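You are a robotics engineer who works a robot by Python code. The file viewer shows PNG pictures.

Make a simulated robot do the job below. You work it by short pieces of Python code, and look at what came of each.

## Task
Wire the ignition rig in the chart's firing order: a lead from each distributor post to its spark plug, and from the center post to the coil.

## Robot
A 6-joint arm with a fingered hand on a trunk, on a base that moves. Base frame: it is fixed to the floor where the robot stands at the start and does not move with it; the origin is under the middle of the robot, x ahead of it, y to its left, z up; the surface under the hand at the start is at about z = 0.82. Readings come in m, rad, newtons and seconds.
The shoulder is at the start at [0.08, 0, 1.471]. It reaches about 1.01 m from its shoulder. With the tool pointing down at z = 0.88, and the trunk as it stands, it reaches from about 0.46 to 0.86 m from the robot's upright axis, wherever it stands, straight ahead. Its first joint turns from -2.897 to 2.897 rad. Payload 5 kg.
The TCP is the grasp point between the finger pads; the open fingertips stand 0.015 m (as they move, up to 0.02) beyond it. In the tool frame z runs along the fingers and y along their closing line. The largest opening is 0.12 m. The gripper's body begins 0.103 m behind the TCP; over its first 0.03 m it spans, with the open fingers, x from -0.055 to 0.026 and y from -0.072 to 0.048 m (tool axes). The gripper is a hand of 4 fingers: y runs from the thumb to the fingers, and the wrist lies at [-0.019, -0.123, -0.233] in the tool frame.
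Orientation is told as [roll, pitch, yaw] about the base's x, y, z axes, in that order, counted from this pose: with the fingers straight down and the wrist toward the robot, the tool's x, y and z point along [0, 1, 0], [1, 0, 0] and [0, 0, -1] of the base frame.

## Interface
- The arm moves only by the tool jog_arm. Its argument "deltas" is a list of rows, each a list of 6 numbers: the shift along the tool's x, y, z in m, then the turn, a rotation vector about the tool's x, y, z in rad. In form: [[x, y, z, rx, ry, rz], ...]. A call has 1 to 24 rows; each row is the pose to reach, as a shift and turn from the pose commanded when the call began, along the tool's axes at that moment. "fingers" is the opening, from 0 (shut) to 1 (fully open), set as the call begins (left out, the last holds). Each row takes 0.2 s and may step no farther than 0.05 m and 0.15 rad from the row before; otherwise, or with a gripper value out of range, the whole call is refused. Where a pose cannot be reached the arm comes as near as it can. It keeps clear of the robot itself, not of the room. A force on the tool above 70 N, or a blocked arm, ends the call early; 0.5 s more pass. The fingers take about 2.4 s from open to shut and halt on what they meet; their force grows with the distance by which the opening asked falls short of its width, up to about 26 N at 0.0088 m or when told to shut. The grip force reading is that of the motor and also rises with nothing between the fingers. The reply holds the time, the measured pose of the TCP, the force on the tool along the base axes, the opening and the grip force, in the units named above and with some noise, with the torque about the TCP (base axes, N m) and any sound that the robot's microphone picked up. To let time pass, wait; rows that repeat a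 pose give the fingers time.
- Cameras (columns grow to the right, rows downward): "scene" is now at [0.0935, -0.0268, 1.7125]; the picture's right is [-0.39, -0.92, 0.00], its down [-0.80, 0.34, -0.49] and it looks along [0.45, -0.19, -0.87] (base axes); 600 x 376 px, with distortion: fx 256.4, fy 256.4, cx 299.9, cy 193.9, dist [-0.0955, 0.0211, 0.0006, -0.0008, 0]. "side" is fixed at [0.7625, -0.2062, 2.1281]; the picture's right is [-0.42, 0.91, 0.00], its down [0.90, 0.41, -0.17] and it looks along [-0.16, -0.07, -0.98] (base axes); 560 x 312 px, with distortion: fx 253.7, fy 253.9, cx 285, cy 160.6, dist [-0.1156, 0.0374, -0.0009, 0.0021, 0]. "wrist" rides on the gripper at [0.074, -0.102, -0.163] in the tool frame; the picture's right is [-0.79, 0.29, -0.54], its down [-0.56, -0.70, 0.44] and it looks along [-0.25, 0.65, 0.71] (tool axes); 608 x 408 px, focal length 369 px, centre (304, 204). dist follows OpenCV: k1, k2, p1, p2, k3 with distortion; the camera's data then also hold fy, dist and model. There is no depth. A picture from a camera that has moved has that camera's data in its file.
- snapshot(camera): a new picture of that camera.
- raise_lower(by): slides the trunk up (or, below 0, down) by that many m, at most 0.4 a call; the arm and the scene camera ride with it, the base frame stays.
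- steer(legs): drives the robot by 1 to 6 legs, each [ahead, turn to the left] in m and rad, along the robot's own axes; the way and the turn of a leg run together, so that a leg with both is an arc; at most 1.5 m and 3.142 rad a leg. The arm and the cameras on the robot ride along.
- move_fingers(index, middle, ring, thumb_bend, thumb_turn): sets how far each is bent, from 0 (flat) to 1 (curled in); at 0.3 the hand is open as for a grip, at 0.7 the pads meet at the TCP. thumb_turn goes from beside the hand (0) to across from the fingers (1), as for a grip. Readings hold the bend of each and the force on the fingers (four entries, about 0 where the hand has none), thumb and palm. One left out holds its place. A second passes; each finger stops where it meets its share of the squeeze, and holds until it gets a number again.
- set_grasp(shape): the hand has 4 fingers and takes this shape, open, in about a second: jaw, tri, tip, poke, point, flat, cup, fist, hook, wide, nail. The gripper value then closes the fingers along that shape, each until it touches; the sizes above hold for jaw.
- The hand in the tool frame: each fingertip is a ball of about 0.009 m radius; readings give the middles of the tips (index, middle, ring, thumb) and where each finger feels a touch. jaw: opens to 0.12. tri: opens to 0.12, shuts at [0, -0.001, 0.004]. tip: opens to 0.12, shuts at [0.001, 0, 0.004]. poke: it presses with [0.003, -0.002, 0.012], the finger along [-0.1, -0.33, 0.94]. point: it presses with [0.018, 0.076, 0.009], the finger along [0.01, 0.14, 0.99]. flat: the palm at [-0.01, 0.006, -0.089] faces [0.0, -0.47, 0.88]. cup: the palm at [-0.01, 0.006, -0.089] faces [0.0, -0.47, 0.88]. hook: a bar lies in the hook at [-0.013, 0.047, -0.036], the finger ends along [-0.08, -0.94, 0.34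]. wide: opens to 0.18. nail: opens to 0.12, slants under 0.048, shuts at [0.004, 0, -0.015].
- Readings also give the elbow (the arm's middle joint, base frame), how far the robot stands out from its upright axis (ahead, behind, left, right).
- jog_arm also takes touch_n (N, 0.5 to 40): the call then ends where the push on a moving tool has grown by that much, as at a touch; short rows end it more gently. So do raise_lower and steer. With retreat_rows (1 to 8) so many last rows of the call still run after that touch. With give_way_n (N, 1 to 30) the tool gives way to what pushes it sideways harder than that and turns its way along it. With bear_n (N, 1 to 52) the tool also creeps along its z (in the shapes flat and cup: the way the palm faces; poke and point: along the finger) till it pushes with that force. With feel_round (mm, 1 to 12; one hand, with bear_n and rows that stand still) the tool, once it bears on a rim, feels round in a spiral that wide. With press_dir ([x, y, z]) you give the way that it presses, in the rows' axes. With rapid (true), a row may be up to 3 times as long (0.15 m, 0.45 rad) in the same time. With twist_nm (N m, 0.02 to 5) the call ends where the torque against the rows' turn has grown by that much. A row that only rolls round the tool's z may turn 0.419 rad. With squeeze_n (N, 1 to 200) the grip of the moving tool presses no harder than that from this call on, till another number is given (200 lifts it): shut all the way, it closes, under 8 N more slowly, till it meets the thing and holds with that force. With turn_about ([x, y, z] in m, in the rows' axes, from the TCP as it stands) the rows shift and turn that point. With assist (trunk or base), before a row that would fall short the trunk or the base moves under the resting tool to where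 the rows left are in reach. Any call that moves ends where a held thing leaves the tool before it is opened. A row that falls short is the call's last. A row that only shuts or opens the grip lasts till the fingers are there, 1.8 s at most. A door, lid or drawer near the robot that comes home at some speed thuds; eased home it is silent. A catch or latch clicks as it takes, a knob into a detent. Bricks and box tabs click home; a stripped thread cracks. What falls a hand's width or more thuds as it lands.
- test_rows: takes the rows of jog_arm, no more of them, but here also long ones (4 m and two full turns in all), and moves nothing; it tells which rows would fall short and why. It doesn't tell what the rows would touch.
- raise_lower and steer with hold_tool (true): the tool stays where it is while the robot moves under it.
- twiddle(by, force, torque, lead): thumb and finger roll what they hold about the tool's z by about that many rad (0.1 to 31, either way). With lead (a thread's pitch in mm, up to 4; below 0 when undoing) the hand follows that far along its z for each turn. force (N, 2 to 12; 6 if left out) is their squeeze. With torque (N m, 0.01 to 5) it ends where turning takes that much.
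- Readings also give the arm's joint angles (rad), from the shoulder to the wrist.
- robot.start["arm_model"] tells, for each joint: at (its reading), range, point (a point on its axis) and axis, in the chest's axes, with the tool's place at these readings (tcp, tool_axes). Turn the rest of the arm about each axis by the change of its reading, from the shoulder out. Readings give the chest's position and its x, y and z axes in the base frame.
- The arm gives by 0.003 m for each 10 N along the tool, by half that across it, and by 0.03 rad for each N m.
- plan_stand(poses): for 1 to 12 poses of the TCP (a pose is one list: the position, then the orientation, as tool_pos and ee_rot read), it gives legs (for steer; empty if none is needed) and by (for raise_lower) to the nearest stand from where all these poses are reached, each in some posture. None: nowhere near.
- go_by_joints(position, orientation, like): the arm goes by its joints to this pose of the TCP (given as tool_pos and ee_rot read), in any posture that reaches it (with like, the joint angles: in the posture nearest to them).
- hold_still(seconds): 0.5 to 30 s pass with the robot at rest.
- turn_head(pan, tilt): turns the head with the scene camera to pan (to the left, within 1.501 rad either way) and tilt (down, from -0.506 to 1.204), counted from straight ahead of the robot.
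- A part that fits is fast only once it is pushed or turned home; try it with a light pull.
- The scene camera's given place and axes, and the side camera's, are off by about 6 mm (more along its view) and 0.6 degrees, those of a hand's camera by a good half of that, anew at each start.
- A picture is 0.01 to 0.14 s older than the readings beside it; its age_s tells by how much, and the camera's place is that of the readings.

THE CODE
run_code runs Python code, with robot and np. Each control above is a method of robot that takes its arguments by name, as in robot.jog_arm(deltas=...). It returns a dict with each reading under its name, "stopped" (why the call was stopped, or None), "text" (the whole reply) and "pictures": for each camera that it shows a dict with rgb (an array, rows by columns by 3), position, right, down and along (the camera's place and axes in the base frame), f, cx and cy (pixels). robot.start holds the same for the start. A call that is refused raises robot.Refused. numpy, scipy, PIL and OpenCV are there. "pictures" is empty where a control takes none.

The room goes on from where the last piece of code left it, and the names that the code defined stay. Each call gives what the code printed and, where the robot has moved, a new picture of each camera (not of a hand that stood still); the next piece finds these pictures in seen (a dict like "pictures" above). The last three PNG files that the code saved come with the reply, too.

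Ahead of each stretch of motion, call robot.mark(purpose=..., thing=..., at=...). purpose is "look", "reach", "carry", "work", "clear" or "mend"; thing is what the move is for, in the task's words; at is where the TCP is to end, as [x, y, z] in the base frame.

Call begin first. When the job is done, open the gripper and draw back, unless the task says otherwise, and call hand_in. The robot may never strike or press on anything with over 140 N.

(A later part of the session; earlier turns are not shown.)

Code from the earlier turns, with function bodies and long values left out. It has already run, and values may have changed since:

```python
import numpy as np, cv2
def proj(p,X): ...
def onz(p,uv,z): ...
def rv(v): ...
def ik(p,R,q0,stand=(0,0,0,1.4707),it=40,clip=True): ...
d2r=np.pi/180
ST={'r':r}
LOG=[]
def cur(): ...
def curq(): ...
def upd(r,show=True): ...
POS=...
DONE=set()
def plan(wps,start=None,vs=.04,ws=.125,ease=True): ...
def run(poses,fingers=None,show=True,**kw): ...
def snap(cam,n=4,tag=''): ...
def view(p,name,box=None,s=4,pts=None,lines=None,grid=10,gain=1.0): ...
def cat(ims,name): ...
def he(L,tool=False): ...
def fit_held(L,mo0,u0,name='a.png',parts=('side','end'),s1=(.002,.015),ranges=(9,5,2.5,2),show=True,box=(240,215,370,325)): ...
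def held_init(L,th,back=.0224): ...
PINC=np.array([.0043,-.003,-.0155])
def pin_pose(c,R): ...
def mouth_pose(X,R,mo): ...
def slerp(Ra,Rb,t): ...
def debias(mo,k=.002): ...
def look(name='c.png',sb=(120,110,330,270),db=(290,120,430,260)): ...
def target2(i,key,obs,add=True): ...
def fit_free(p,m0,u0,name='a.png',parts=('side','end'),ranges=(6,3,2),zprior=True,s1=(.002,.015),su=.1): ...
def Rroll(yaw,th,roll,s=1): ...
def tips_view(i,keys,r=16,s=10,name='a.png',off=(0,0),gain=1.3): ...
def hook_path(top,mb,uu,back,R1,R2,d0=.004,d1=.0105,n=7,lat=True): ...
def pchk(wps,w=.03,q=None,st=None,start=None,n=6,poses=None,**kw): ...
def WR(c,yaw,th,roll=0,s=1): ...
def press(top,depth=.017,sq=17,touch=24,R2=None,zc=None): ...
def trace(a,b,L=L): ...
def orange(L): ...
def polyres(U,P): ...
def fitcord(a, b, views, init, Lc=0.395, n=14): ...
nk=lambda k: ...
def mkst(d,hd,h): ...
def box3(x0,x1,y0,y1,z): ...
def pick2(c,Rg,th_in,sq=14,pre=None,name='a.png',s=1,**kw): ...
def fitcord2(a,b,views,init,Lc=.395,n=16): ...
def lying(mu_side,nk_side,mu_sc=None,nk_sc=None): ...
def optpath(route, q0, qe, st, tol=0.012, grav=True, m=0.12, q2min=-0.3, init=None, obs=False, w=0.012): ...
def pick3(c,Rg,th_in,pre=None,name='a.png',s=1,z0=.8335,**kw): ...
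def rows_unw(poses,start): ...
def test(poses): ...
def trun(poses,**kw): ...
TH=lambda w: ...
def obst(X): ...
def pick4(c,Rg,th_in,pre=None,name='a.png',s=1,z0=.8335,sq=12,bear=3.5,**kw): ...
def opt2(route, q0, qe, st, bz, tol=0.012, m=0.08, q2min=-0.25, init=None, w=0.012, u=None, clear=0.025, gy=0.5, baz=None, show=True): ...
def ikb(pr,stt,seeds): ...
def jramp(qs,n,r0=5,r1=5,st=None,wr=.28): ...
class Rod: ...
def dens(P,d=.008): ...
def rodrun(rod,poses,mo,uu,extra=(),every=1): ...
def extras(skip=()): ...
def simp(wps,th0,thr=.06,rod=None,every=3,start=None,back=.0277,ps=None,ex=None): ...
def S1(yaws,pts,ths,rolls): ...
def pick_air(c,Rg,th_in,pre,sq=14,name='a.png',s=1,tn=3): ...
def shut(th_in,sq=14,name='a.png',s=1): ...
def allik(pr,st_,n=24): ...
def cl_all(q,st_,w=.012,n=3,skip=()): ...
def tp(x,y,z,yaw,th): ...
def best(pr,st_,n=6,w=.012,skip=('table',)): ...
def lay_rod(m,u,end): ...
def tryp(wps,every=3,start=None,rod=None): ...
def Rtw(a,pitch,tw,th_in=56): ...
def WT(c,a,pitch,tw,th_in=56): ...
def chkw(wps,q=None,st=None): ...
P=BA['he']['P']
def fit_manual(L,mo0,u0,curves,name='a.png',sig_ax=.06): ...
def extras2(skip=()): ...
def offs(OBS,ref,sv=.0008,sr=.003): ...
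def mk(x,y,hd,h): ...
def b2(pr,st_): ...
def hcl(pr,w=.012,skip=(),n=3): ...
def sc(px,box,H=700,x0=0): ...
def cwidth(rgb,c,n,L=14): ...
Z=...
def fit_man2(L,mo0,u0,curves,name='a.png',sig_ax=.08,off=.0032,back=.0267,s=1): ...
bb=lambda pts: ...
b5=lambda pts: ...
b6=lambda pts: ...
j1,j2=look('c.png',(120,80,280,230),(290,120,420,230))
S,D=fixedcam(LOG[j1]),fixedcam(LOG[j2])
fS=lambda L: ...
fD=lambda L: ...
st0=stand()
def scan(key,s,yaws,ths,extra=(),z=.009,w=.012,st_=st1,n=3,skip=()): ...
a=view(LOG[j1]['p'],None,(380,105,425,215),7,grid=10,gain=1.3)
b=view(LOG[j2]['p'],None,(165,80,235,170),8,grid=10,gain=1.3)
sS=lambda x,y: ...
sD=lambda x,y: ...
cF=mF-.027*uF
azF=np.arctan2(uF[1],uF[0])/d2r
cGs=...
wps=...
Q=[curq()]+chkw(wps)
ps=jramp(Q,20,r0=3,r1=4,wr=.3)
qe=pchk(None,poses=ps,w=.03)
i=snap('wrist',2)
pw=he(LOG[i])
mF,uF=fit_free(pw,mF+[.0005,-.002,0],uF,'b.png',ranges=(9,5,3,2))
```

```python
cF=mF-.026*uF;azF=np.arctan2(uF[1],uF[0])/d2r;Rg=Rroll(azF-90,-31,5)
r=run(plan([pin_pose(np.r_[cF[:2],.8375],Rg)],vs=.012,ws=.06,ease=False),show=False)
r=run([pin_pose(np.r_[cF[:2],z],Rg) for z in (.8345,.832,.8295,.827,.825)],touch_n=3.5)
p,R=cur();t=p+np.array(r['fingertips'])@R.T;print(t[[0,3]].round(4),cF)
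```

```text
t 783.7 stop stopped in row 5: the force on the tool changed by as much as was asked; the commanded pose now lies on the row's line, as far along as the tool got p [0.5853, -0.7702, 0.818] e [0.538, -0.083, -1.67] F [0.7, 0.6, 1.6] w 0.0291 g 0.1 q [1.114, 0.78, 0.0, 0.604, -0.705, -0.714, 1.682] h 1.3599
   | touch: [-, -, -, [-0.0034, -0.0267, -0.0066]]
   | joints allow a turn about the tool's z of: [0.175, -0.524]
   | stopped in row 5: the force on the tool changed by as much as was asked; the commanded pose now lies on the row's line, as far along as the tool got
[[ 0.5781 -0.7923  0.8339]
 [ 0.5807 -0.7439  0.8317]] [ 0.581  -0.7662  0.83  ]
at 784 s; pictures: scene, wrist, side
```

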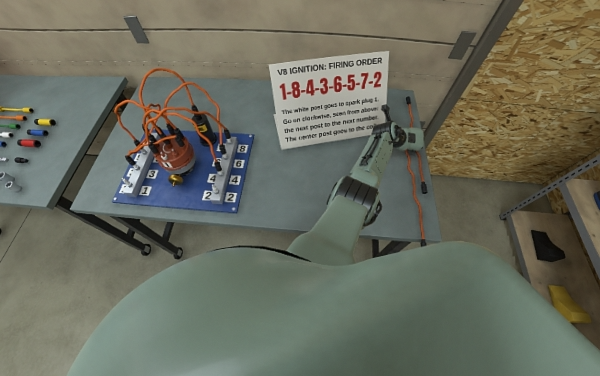

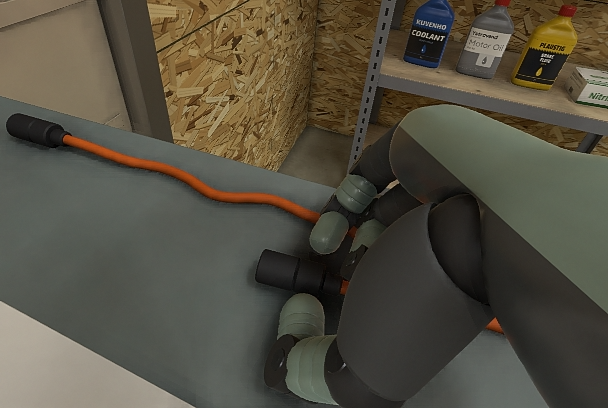

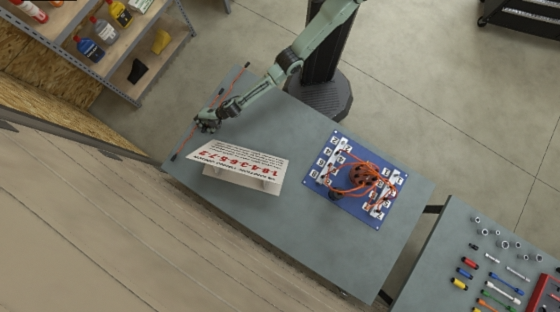

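```python
p,R=cur();c0=p+R@PINC;R3=Rroll(azF-90,-31,3)
ps=[pin_pose(c0-[0,0,.0008],R3)]*5
r=run(ps,fingers=0,squeeze_n=14,bear_n=4.5,press_dir=(R.T@[0,0,-1]).tolist())
p,R=cur();t=p+np.array(r['fingertips'])@R.T;print(t[[0,3]].round(4),np.linalg.norm(t[0]-t[3]))
i=snap('wrist',1,'picked')
mo,uu,_=fit_held(LOG[i],*held_init(LOG[i],58*d2r,.026),'a.png',ranges=(10,5,2.5,2))
```

```text
t 785.3 stop None p [0.5834, -0.769, 0.816] e [0.546, -0.054, -1.665] F [-0.7, 0.3, 2.2] w 0.0117 g 11.9 q [1.122, 0.78, 0.0, 0.607, -0.649, -0.71, 1.646] h 1.36
   | mean force: [-0.24, -0.01, 1.69]
   | touch: [[0.0057, 0.0059, -0.016], -, -, [0.0033, -0.0124, -0.0149]]
   | joints allow a turn about the tool's z of: [0.175, -0.524]
[[ 0.5794 -0.7807  0.8319]
 [ 0.5798 -0.7497  0.8306]] 0.031105626500683096
held mouth [ 0.0261 -0.0039  0.0013] u [ 0.8525 -0.0571  0.5196] th 58.6 uy -3.3 back 0.0271 off [-0.0015  0.0002  0.0025] (25, 25, 0.08)
at 785 s; pictures: scene, wrist, side, a.png
```

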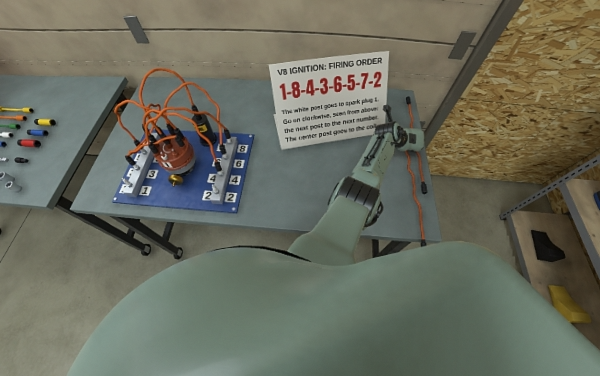

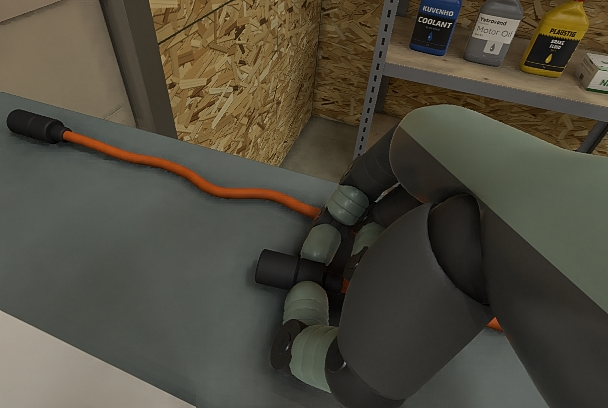

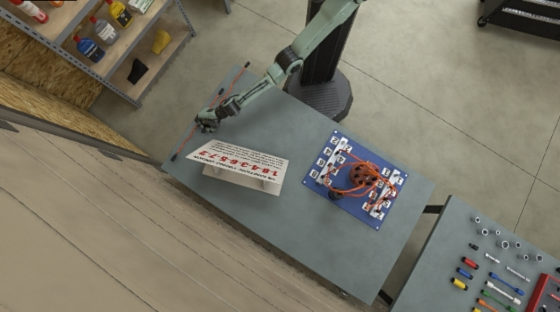

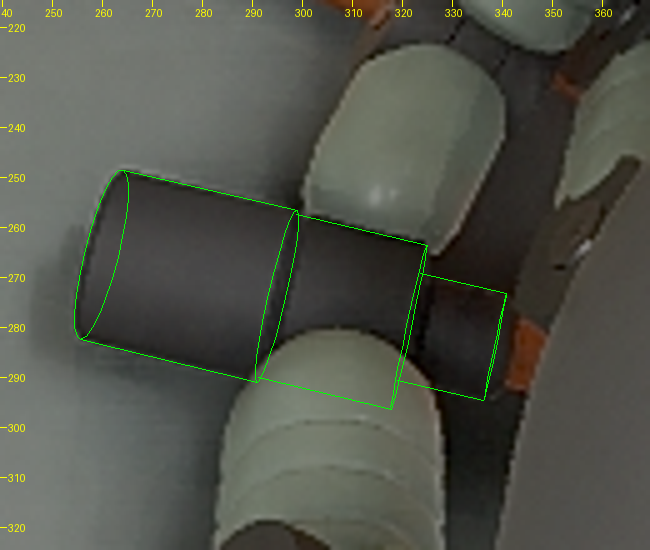

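```python
p,R=cur();d1=np.array(POS['d1']);th=58.6
robot.mark(purpose='carry',thing='lead for plug 1',at=WT(d1+[-.01,-.004,.045],94,74,78,th)[0].tolist())
r=run([(p+[-.001,.001,.006],R),(p+[-.002,.004,.015],R),(p+[-.004,.009,.023],R)],squeeze_n=20,fingers=0)
wps=[WT([.558,-.70,.868],3,-4,3,th),WT([.528,-.59,.876],22,-4,3,th),WT([.495,-.45,.88],46,-4,4,th),WT([.482,-.30,.892],60,-4,10,th)]
Q=[curq()]+chkw(wps);ps=jramp(Q,18,r0=3,r1=3,wr=.25);pchk(None,poses=ps,w=.012)
i=snap('wrist',1);mo,uu,im=fit_held(LOG[i],mo,uu,'a.png')
```

```text
t 786.3 stop None p [0.5808, -0.7603, 0.8378] e [0.545, -0.057, -1.667] F [0.4, 0.3, 0.0] w 0.009 g 9.1 q [1.115, 0.712, 0.0, 0.806, -0.578, -0.822, 1.548] h 1.36
   | touch: [[0.0042, 0.0057, -0.0155], -, -, [0.0026, -0.0099, -0.0153]]
   | joints allow a turn about the tool's z of: [0.524, -0.698]
[ 1.1   0.5   1.19 -0.38 -0.86  1.32] 0.0 yaw -87 gy 0.05 [('table', (35, 22)), ('chart', (57, 25)), ('chartback', (88, 25))]
[ 1.07  0.29  1.54 -0.07 -0.93  0.91] 0.0 yaw -68 gy 0.05 [('table', (43, 22)), ('chart', (67, 24)), ('chartback', (95, 24))]
[ 0.99  0.13  1.77  0.25 -1.01  0.52] 0.0 yaw -44 gy 0.07 [('table', (48, 22)), ('chart', (73, 24)), ('chartback', (90, 1))]
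[ 0.73  0.01  1.91  0.21 -0.93  0.51] 0.0 yaw -31 gy 0.17 [('table', (61, 25)), ('chart', (66, 0)), ('chartback', (72, 1))]
max step 0.032 0.099
rows 18 bad [] marg 0.66 jump 0.15 q2min 0.01 [('table', (27, 22, 0)), ('chart', (45, 3, 0)), ('chartback', (72, 1, 17)), ('board', (135, 3, 17)), ('cI', (178, 16, 17)), ('railR', (180, 3, 17))] qend [ 0.73  0.01  1.91  0.21 -0.93  0.51]
held mouth [ 0.0256 -0.0043  0.0023] u [ 0.8594 -0.0692  0.5067] th 59.5 uy -4.0 back 0.0276 off [-0.0018  0.0002  0.0031] (25, 25, 0.07)
at 786 s; pictures: scene, wrist, side, a.png
```

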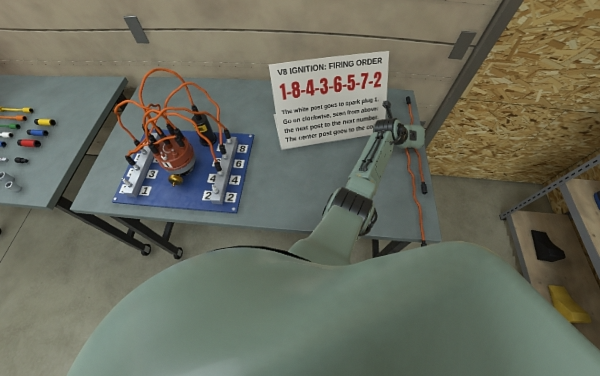

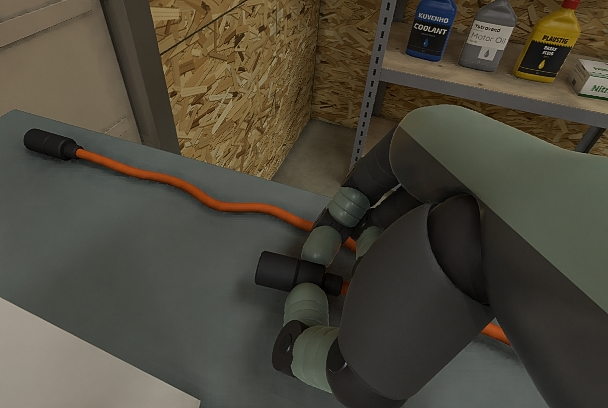

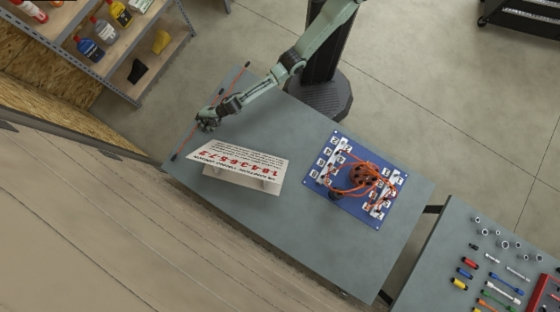

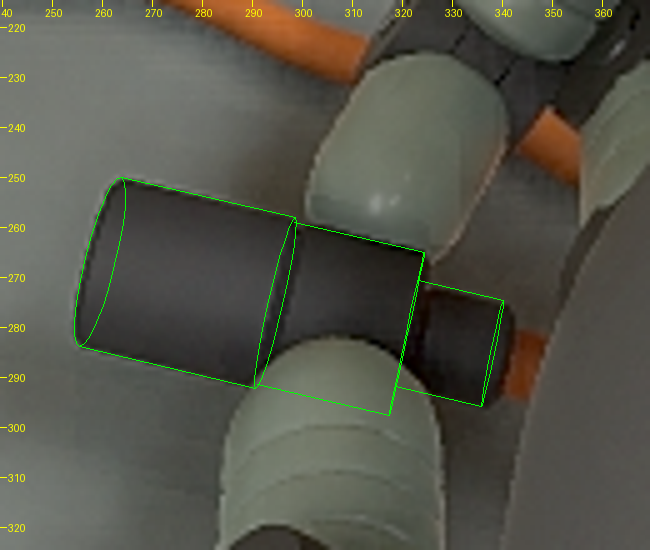

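```python
r=trun(ps,fingers=0,squeeze_n=30)
i=snap('wrist',1);mo,uu,im=fit_held(LOG[i],mo,uu,'a.png')
th=np.arctan2(uu[0],uu[2])/d2r
wps=[WT([.472,-.235,.93],65,-2,26,th),WT([.452,-.185,.98],70,5,44,th),WT([.42,-.125,1.036],77,25,62,th),WT([.395,-.04,1.07],85,49,72,th),WT([.40,.04,1.066],91,67,78,th),WT(d1+[-.012,-.004,.046],94,75,80,th)]
Q=[curq()]+chkw(wps);ps=jramp(Q,24,r0=2,r1=4,wr=.2);pchk(None,poses=ps,w=.012);print(test(ps))
```

```text
t 790.1 stop None p [0.4874, -0.2975, 0.8776] e [0.617, -0.177, -0.533] F [-1.1, -0.1, -0.6] w 0.0087 g 12.0 q [0.737, 0.005, 0.0, 1.915, 0.215, -0.935, 0.499] h 1.36
   | touch: [[0.0049, 0.005, -0.0141], -, -, [0.004, -0.0102, -0.0158]]
   | joints allow a turn about the tool's z of: [1.571, -2.793]
held mouth [ 0.0266 -0.0038  0.0019] u [ 0.8698 -0.0492  0.491 ] th 60.6 uy -2.8 back 0.0276 off [-0.0021  0.0003  0.0038] (25, 25, 0.1)
[ 0.53 -0.08  2.01 -0.06 -0.71  0.58] 0.0 yaw -26 gy 0.44 [('table', (90, 3)), ('chart', (96, 0)), ('chartback', (97, 0))]
[ 0.37 -0.15  2.08 -0.33 -0.5   0.59] 0.0 yaw -15 gy 0.69 [('p4', (89, 3)), ('cI', (89, 3)), ('p6', (95, 24))]
[ 0.25 -0.18  2.21 -0.22 -0.45  0.04] 0.0 yaw 25 gy 0.80 [('cI', (42, 24)), ('p4', (68, 19)), ('cE', (94, 0))]
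[ 0.09 -0.07  2.3  -0.03 -0.72 -0.57] 0.0 yaw 62 gy 0.62 [('cI', (43, 24)), ('cE', (73, 0)), ('d7', (87, 24))]
[-0.03  0.09  2.2   0.02 -0.91 -0.9 ] 0.0 yaw 78 gy 0.38 [('cE', (46, 22)), ('cI', (59, 22)), ('d7', (67, 24))]
[-0.05  0.17  2.02  0.07 -0.88 -1.07] 0.0 yaw 84 gy 0.25 [('cE', (17, 24)), ('d8', (20, 24)), ('cD', (35, 24))]
max step 0.025 0.123
rows 24 bad [] marg 0.27 jump 0.16 q2min -0.18 [('cE', (17, 24, 23)), ('d8', (20, 24, 23)), ('cI', (27, 24, 13)), ('cD', (35, 24, 23)), ('d1', (39, 25, 23)), ('d2', (40, 19, 23))] qend [-0.05  0.17  2.02  0.07 -0.88 -1.07]
every row is in reach
at 791 s; pictures: scene, wrist, side, a.png
```

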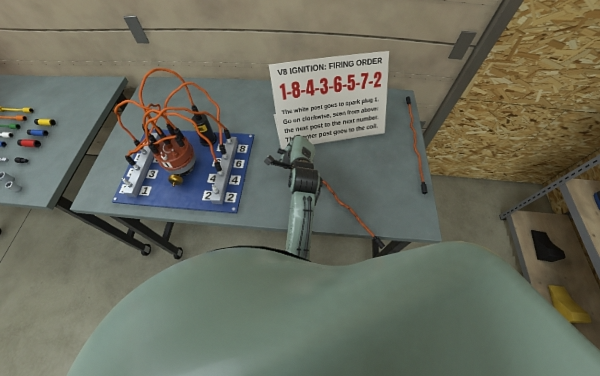

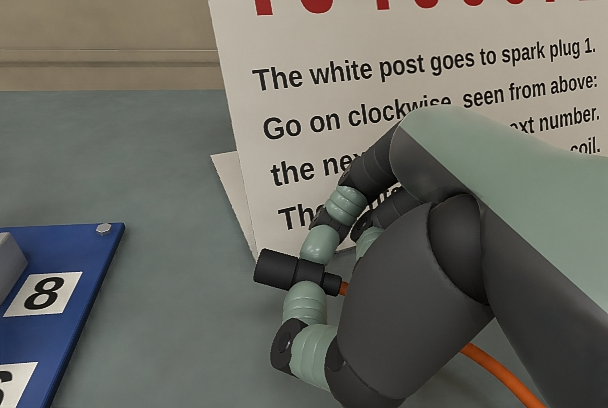

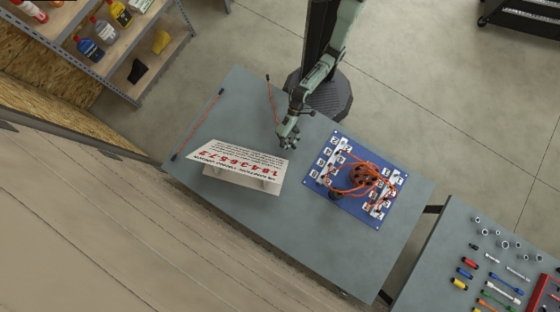

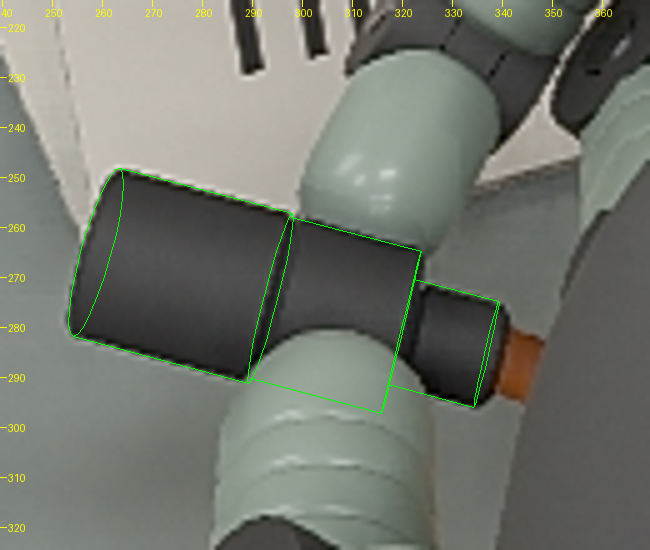

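```python
r=trun(ps,fingers=0,squeeze_n=36)
i=snap('wrist',2);pw=he(LOG[i])
view(LOG[i]['p'],'b.png',(170,190,370,360),5,gain=1.6,pts={k:proj(pw,P[k])[0] for k in ('d1','d2')})
j1,j2=look('c.png',(100,60,330,240),(270,90,420,230))
```

```text
t 796.2 stop None p [0.4424, 0.0784, 1.0282] e [-1.009, -0.261, 1.459] F [-0.6, 0.2, -1.3] w 0.0079 g 11.7 q [-0.047, 0.169, 0.0, 2.026, 0.075, -0.887, -1.07] h 1.36
   | touch: [[0.0044, 0.0067, -0.0102], -, -, [0.0017, -0.0108, -0.0106]]
   | joints allow a turn about the tool's z of: [0.524, -1.92]
at 798 s; pictures: scene, wrist, side, b.png, c.png
```

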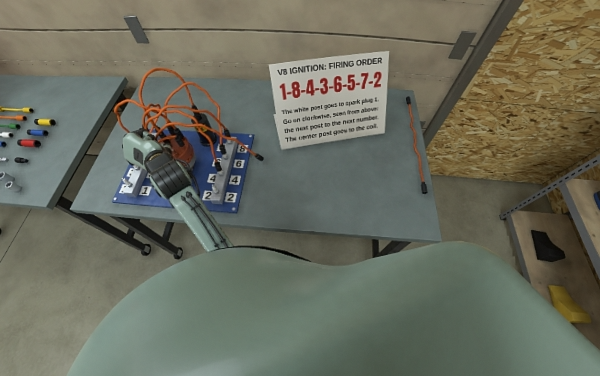

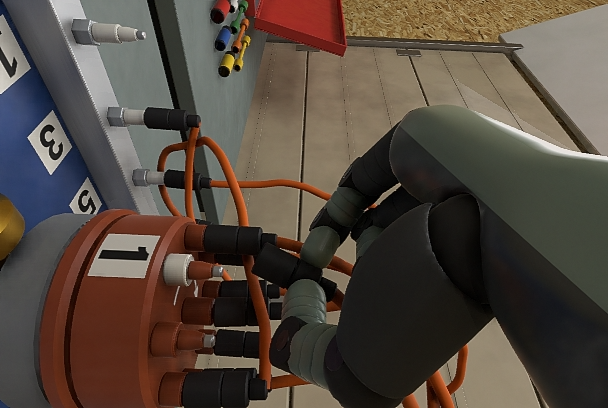

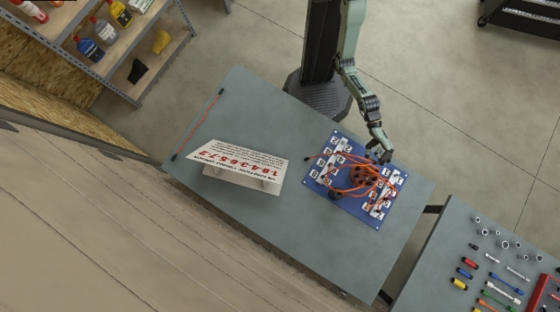

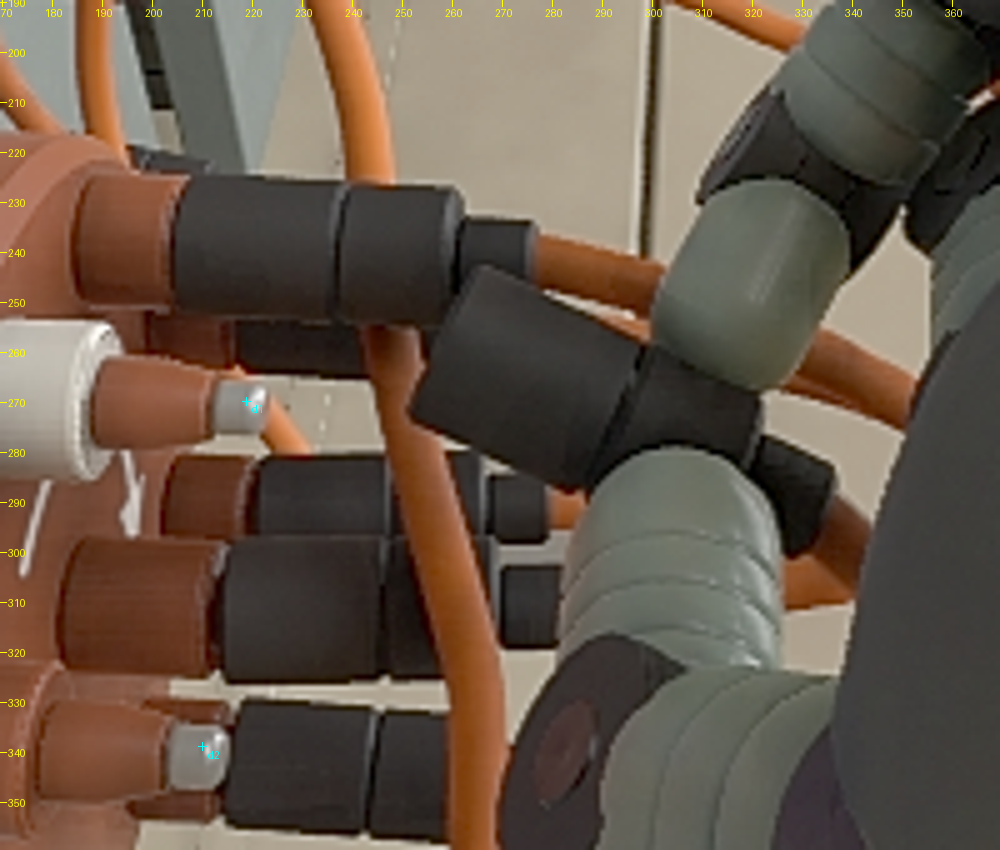

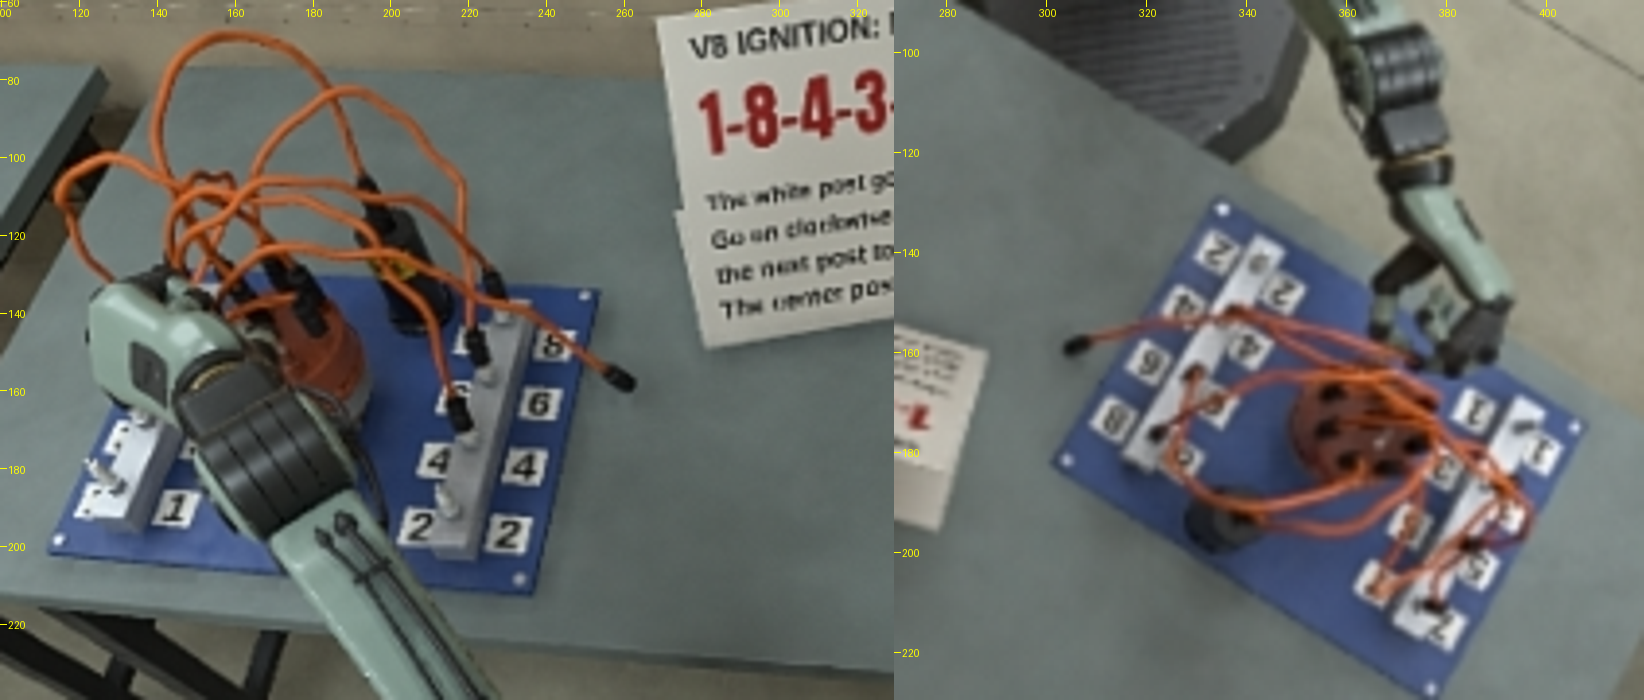

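```python
b5=lambda pts:[(170+x/5-.5,190+y/5-.5) for x,y in pts]
t=np.array(LOG[i]['tips']);mid=(t[0]+t[3])/2;print(t[[0,3]],np.linalg.norm(t[0]-t[3]))
u0=np.array([.9,.08,.42]);u0/=np.linalg.norm(u0)
mo,uu=fit_man2(LOG[i],mid+.0272*u0+[-.002,0,.005],u0,[([0],b5([(483,267),(452,318),(428,368),(410,408)])),([2,3],b5([(520,282),(560,300),(630,335),(440,428),(490,452),(565,488)])),([1],b5([(637,368),(618,420),(597,462)])),([5,6],b5([(700,368),(755,393)])),([8,9],b5([(780,440),(825,461)])),([7],b5([(836,485),(818,533),(797,556)]))],sig_ax=.1,back=.0272,off=.0055)
mo2,uu2,_=fit_held(LOG[i],mo,uu,'b.png',ranges=(2,1.5))
top=target2(i,'d1',{'d1':(217.6,270.6),'d2':(208.7,340.5)});print(top)
p,R=cur();print('mouth-top',p+R@debias(mo,.0012)-top,'dir',R@uu)
tips_view(i,['d1','d2','p1'],name='c.png')
```

```text
[[ 0.0049  0.0129 -0.0139]
 [ 0.0046 -0.0168 -0.0168]] 0.029842754564550503
mouth [ 0.0282 -0.0009 -0.0001] th 68.7 uy 5.0 back 0.027347595367178956 res [ 0.4  0.1  0.1  1.6  1.9  1.5  2.   1.3  1.4  1.6  0.3  0.   0.3  0.1  0.5  0.5  0.3  0.7  1.5  0.5 -1.8  0.3  1.3  0.1]
held mouth [ 0.0282 -0.0004  0.0017] u [0.9279 0.0632 0.3675] th 68.4 uy 3.6 back 0.0282 off [-0.0027 -0.0002  0.0067] (16, 25, 0.17)
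pnp res 0.2 shift [-0.0008 -0.0009 -0.0004]
[0.4366 0.0808 0.9846]
mouth-top [-0.0097  0.004   0.0206] dir [-0.1502  0.3549 -0.9228]
at 798 s; pictures: a.png, b.png, c.png
```

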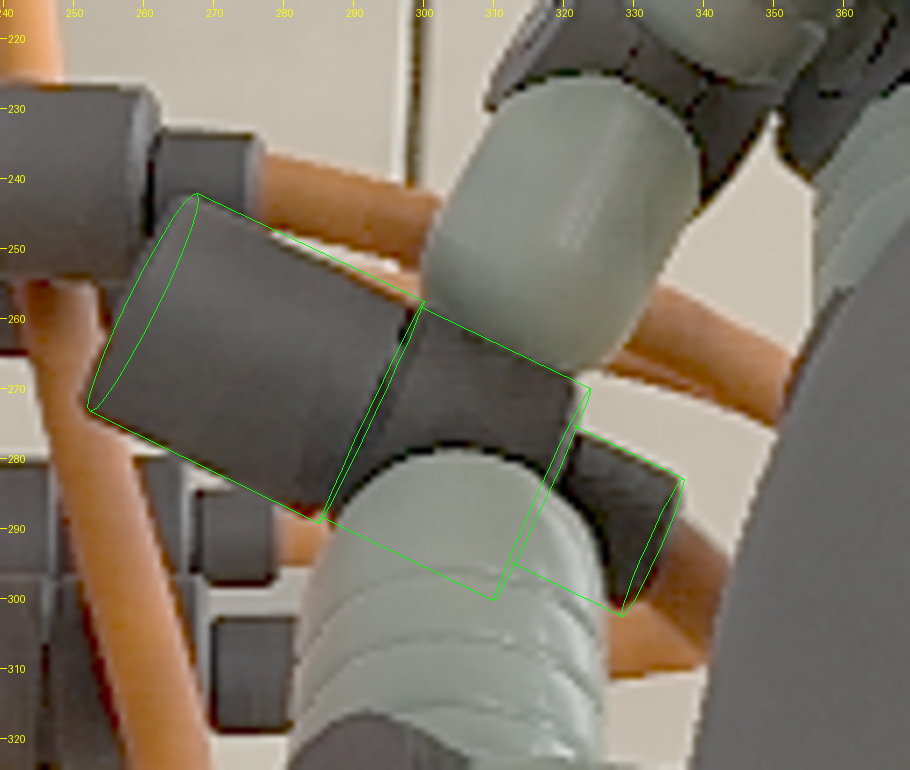

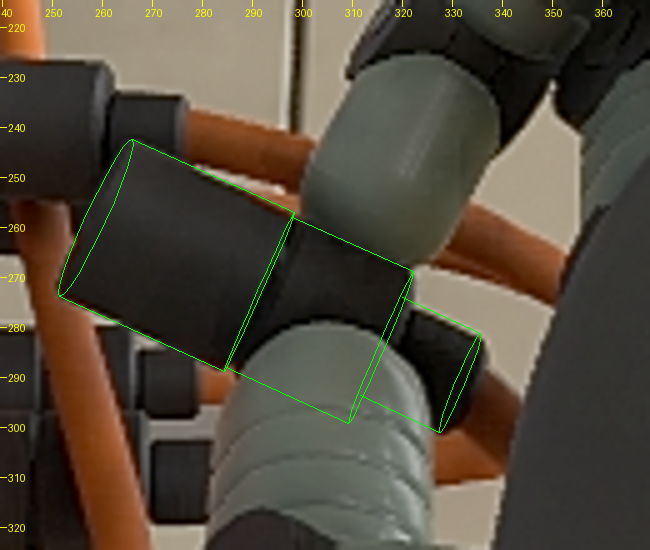

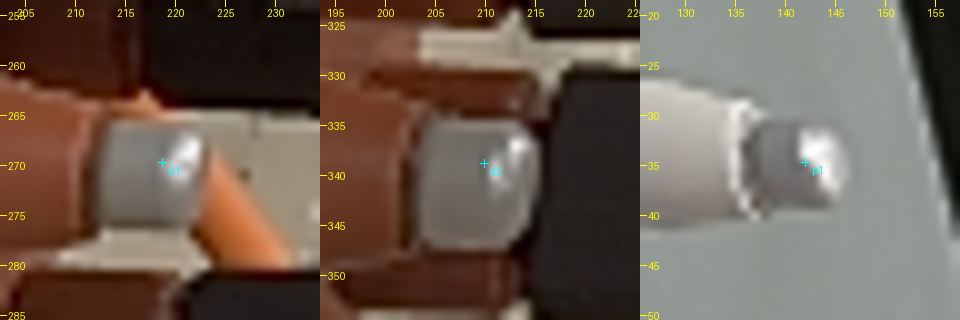

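```python
mo=(mo+mo2)/2;uu=(uu+uu2)/np.linalg.norm(uu+uu2);mb=debias(mo,.0012);b=R@uu
ax=np.cross(b,[0,0,-1]);al=np.arcsin(np.linalg.norm(ax));ax/=np.linalg.norm(ax)
R1=rv(ax*2*d2r)@R;R2=rv(ax*13*d2r)@R
A,B=hook_path(top,mb,uu,.0275,R1,R2,n=4)
m0=p+R@mb;A0=[mouth_pose(m0+(top+Z*.009-m0)*.4,slerp(R,R1,.4),mb),A[0],(A[1][0]+Z*.0012,R1)]
pchk(None,poses=A0+A[2:]+B,w=.011)
robot.mark(purpose='work',thing='boot onto the white distributor post',at=B[-1][0].tolist())
r=trun(A0)
i=snap('wrist',1);mo2,uu2,_=fit_held(LOG[i],mo,uu,'a.png',ranges=(4,2.5,1.5))
view(LOG[i]['p'],'b.png',(220,215,350,315),8,gain=1.8,pts={'d1':proj(he(LOG[i]),top)[0]})
p,R=cur();print('mouth-top',p+R@debias(mo2,.0012)-top,'dir',R@uu2)
```

```text
tilt 20 az -67
rows 10 bad [] marg 0.55 jump 0.04 q2min 0.16 [('cE', (4, 22, 1)), ('d8', (9, 24, 9)), ('d1', (11, 24, 9)), ('cD', (15, 24, 5)), ('d2', (16, 19, 5)), ('dc', (29, 24, 5))] qend [-0.11  0.17  1.95 -0.08 -0.87 -1.16]
t 798.9 stop None p [0.4532, 0.073, 1.0151] e [-1.025, -0.232, 1.464] F [-0.2, -0.4, -0.2] w 0.0077 g 11.8 q [-0.03, 0.169, 0.0, 1.988, 0.087, -0.857, -1.115] h 1.36
   | touch: [[0.0016, 0.0052, -0.0093], -, -, [0.0028, -0.0091, -0.0115]]
   | joints allow a turn about the tool's z of: [0.524, -2.269]
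held mouth [ 0.0302 -0.0026 -0.0021] u [ 0.9631 -0.0066  0.2692] th 74.4 uy -0.4 back 0.0272 off [-0.0017 -0.0003  0.0061] (18, 25, 0.18)
mouth-top [-0.0015 -0.0034  0.006 ] dir [-0.2454  0.2425 -0.9386]
at 799 s; pictures: scene, wrist, side, a.png, b.png
```

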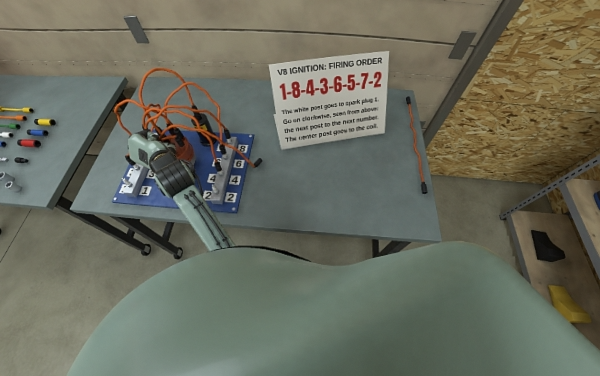

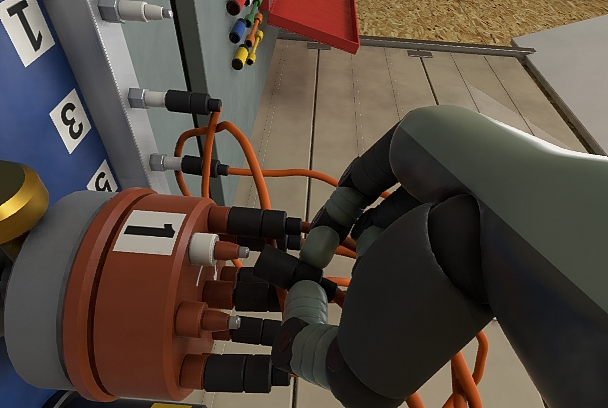

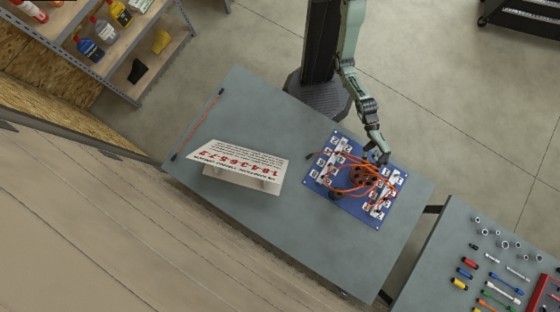

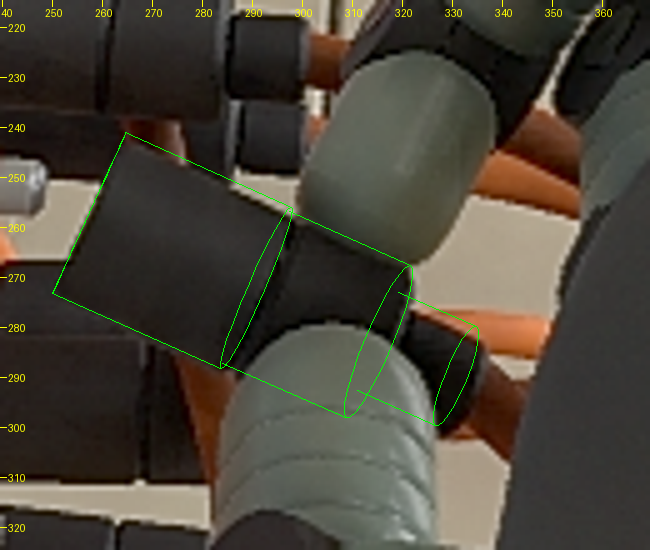

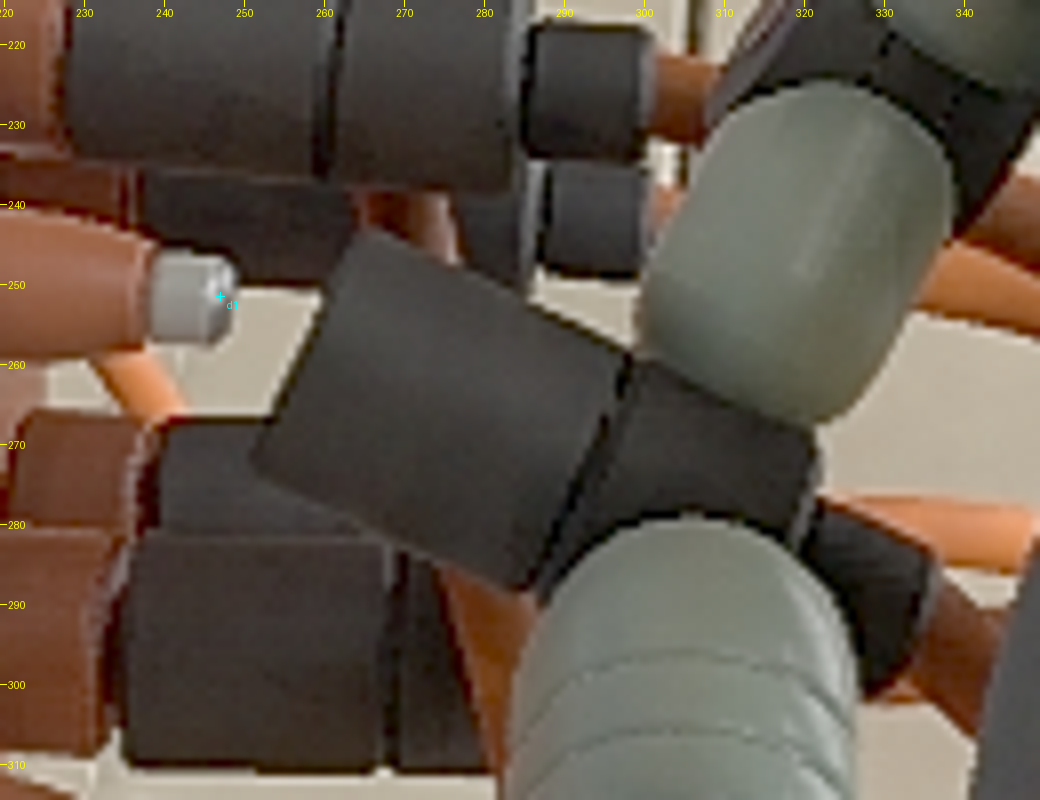

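```python
mo=.6*mo+.4*mo2;uu=.6*uu+.4*uu2;uu/=np.linalg.norm(uu);mb=debias(mo,.0012)
A,B=hook_path(top,mb,uu,.0275,R1,R2,n=4)
r=trun(A[2:]+B,touch_n=7)
i=snap('wrist',1)
view(LOG[i]['p'],'b.png',(220,215,350,315),8,gain=1.8,pts={'d1':proj(he(LOG[i]),top)[0]})
```

```text
tilt 20 az -58
t 803.4 stop None p [0.4487, 0.0815, 1.0017] e [-1.124, -0.058, 1.474] F [1.4, -3.3, 2.8] w 0.0079 g 24.8 q [-0.106, 0.176, 0.0, 1.953, -0.084, -0.876, -1.166] h 1.36
   | touch: [[0.002, 0.0047, -0.0083], -, -, [0.0049, -0.0111, -0.0101]]
   | joints allow a turn about the tool's z of: [0.524, -2.443]
at 804 s; pictures: scene, wrist, side, b.png
```

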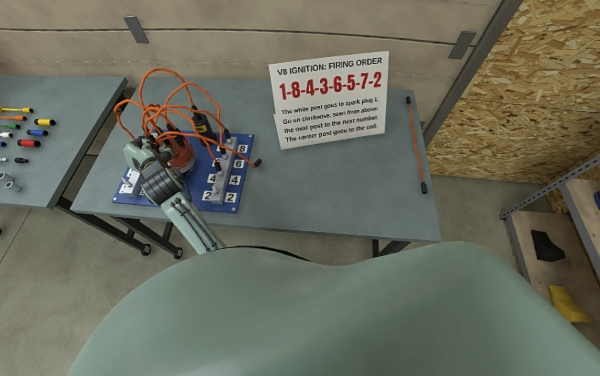

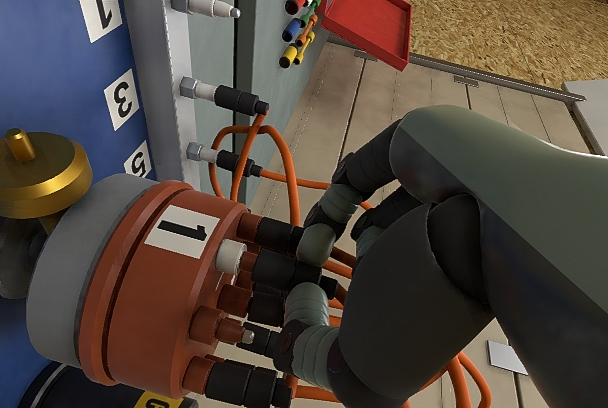

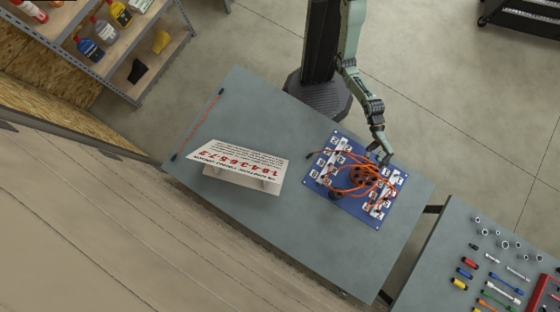

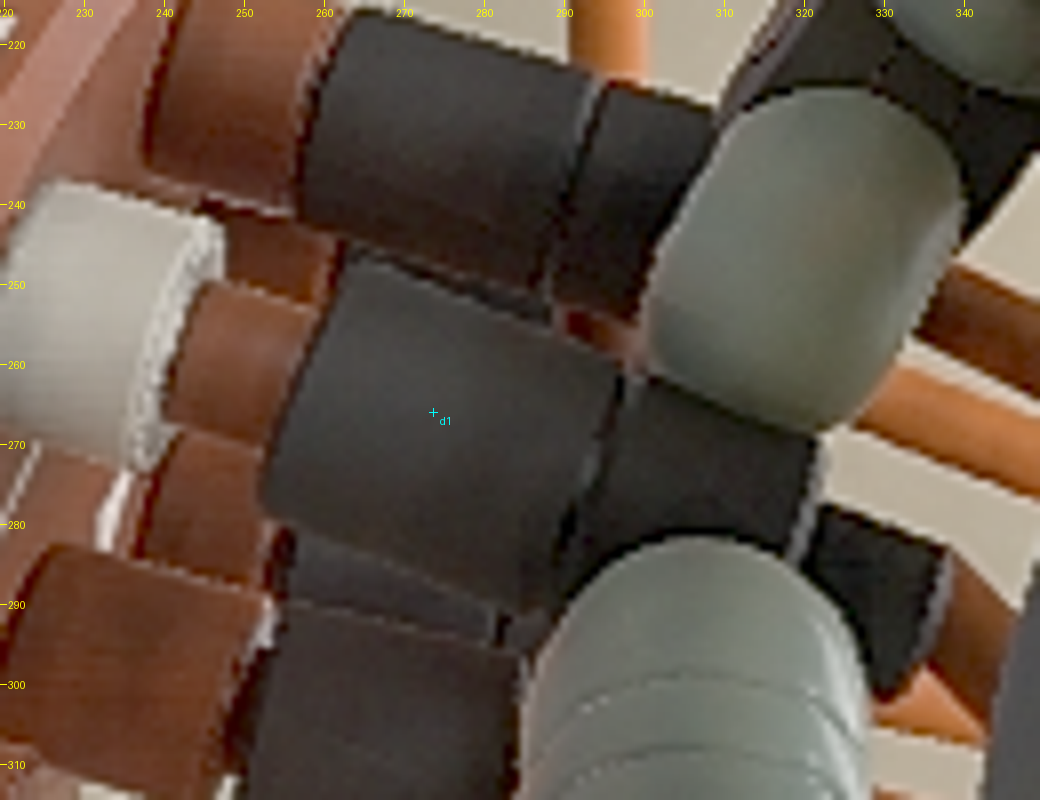

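```python
p,R=cur();t=np.array(ST['r']['fingertips']);c=p+R@((t[0]+t[3])/2);print(c-top)
r=press(np.r_[c[:2]+[.0008,-.001],top[2]],depth=.014,sq=24)
i=snap('wrist',1);view(LOG[i]['p'],'b.png',(220,215,350,315),8,gain=1.8)
p,R=cur();t=np.array(r['fingertips']);print('pinch-top',p+R@((t[0]+t[3])/2)-top)
```

```text
[-0.0035 -0.0019  0.0205]
pinch-top [-0.0008  0.001   0.0205]
rows 6 bad [] marg 0.62 jump 0.01 q2min 0.16 [('d1', (0, 24, 5)), ('d8', (8, 22, 3)), ('d2', (9, 19, 5))] qend [-0.1   0.16  1.92 -0.09 -0.83 -1.16]
t 805.7 stop None p [0.4485, 0.0819, 0.9937] e [-1.125, -0.064, 1.477] F [1.6, -1.5, 10.0] w 0.0074 g 24.2 q [-0.105, 0.164, 0.0, 1.936, -0.082, -0.841, -1.164] h 1.3581
   | touch: [[0.0016, 0.0056, -0.0081], -, -, [0.0022, -0.0115, -0.0109]]
   | joints allow a turn about the tool's z of: [0.349, -2.443]
   | heard: snap
pinch-top [-0.0035 -0.0001  0.0129]
at 806 s; pictures: scene, wrist, side, b.png
```

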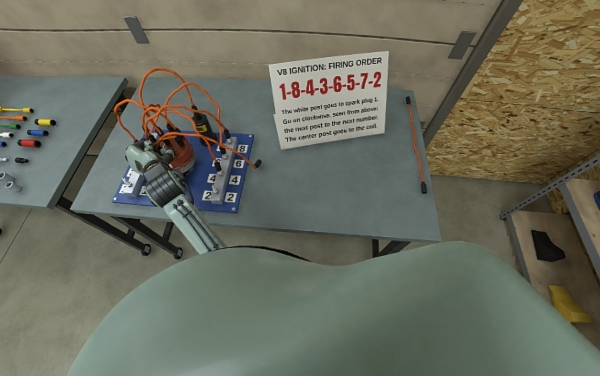

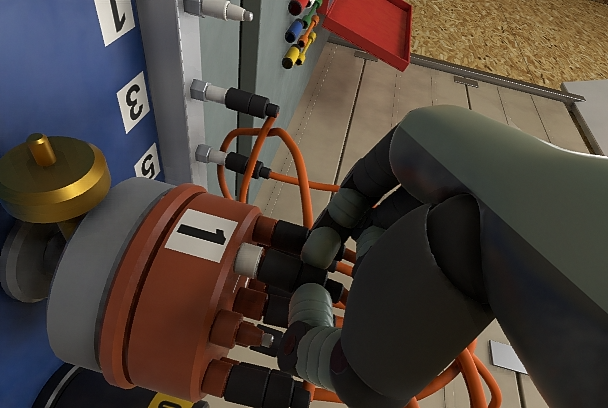

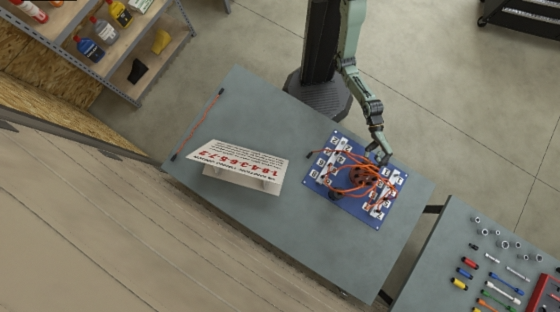

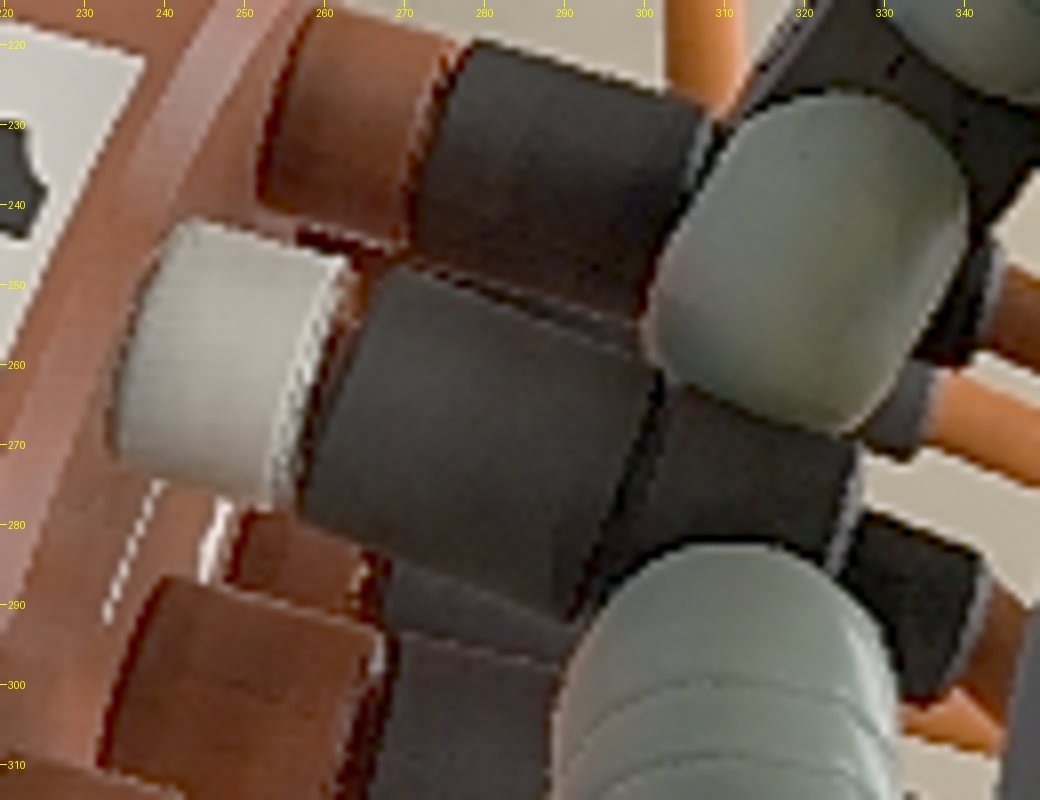

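```python
p,R=cur()
r=run([(p+[0,.0006,-.003],R),(p+[0,.001,-.0055],R)],touch_n=12)
i=snap('wrist',1);a=view(LOG[i]['p'],None,(220,215,350,315),6,gain=1.8)
DONE.add('d1');p,R=cur();bk=np.array([-.99,.1,0])
robot.mark(purpose='clear',thing='boot on the white distributor post',at=(p+bk*.045+Z*.015).tolist())
r=run([(p+Z*.001,R),(p+Z*.003,R),(p+Z*.004+bk*.001,R)],fingers=.16)
ps=[(p+bk*.007+Z*.006,R),(p+bk*.02+Z*.009,R),(p+bk*.035+Z*.012,R),(p+bk*.045+Z*.015,R)]
r=trun(ps)
i=snap('wrist',2);b=view(LOG[i]['p'],None,(170,220,320,340),5,gain=1.8);cat([a,b],'b.png')
j1,j2=look('c.png',(100,60,290,220),(290,120,420,230))
```

```text
t 806.7 stop None p [0.4484, 0.0823, 0.9906] e [-1.128, -0.066, 1.475] F [2.2, -1.7, 14.6] w 0.0075 g 24.1 q [-0.108, 0.162, 0.0, 1.925, -0.089, -0.827, -1.157] h 1.361
   | touch: [[0.0095, 0.006, -0.0071], -, -, [0.0035, -0.0102, -0.0101]]
   | joints allow a turn about the tool's z of: [0.349, -2.443]
t 809.3 stop None p [0.4462, 0.0849, 0.9845] e [-1.121, -0.06, 1.476] F [0.1, 0.4, -0.7] w 0.0205 g 0.1 q [-0.112, 0.157, 0.0, 1.925, -0.093, -0.829, -1.154] h 1.3592
   | joints allow a turn about the tool's z of: [0.349, -2.443]
t 810.4 stop None p [0.4043, 0.0843, 1.0069] e [-1.13, -0.069, 1.476] F [-0.7, 0.2, -1.1] w 0.0208 g 0.0 q [-0.183, 0.105, 0.0, 2.053, -0.176, -0.901, -1.084] h 1.3592
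   | joints allow a turn about the tool's z of: [0.524, -2.269]
at 810 s; pictures: scene, wrist, side, b.png, c.png
```

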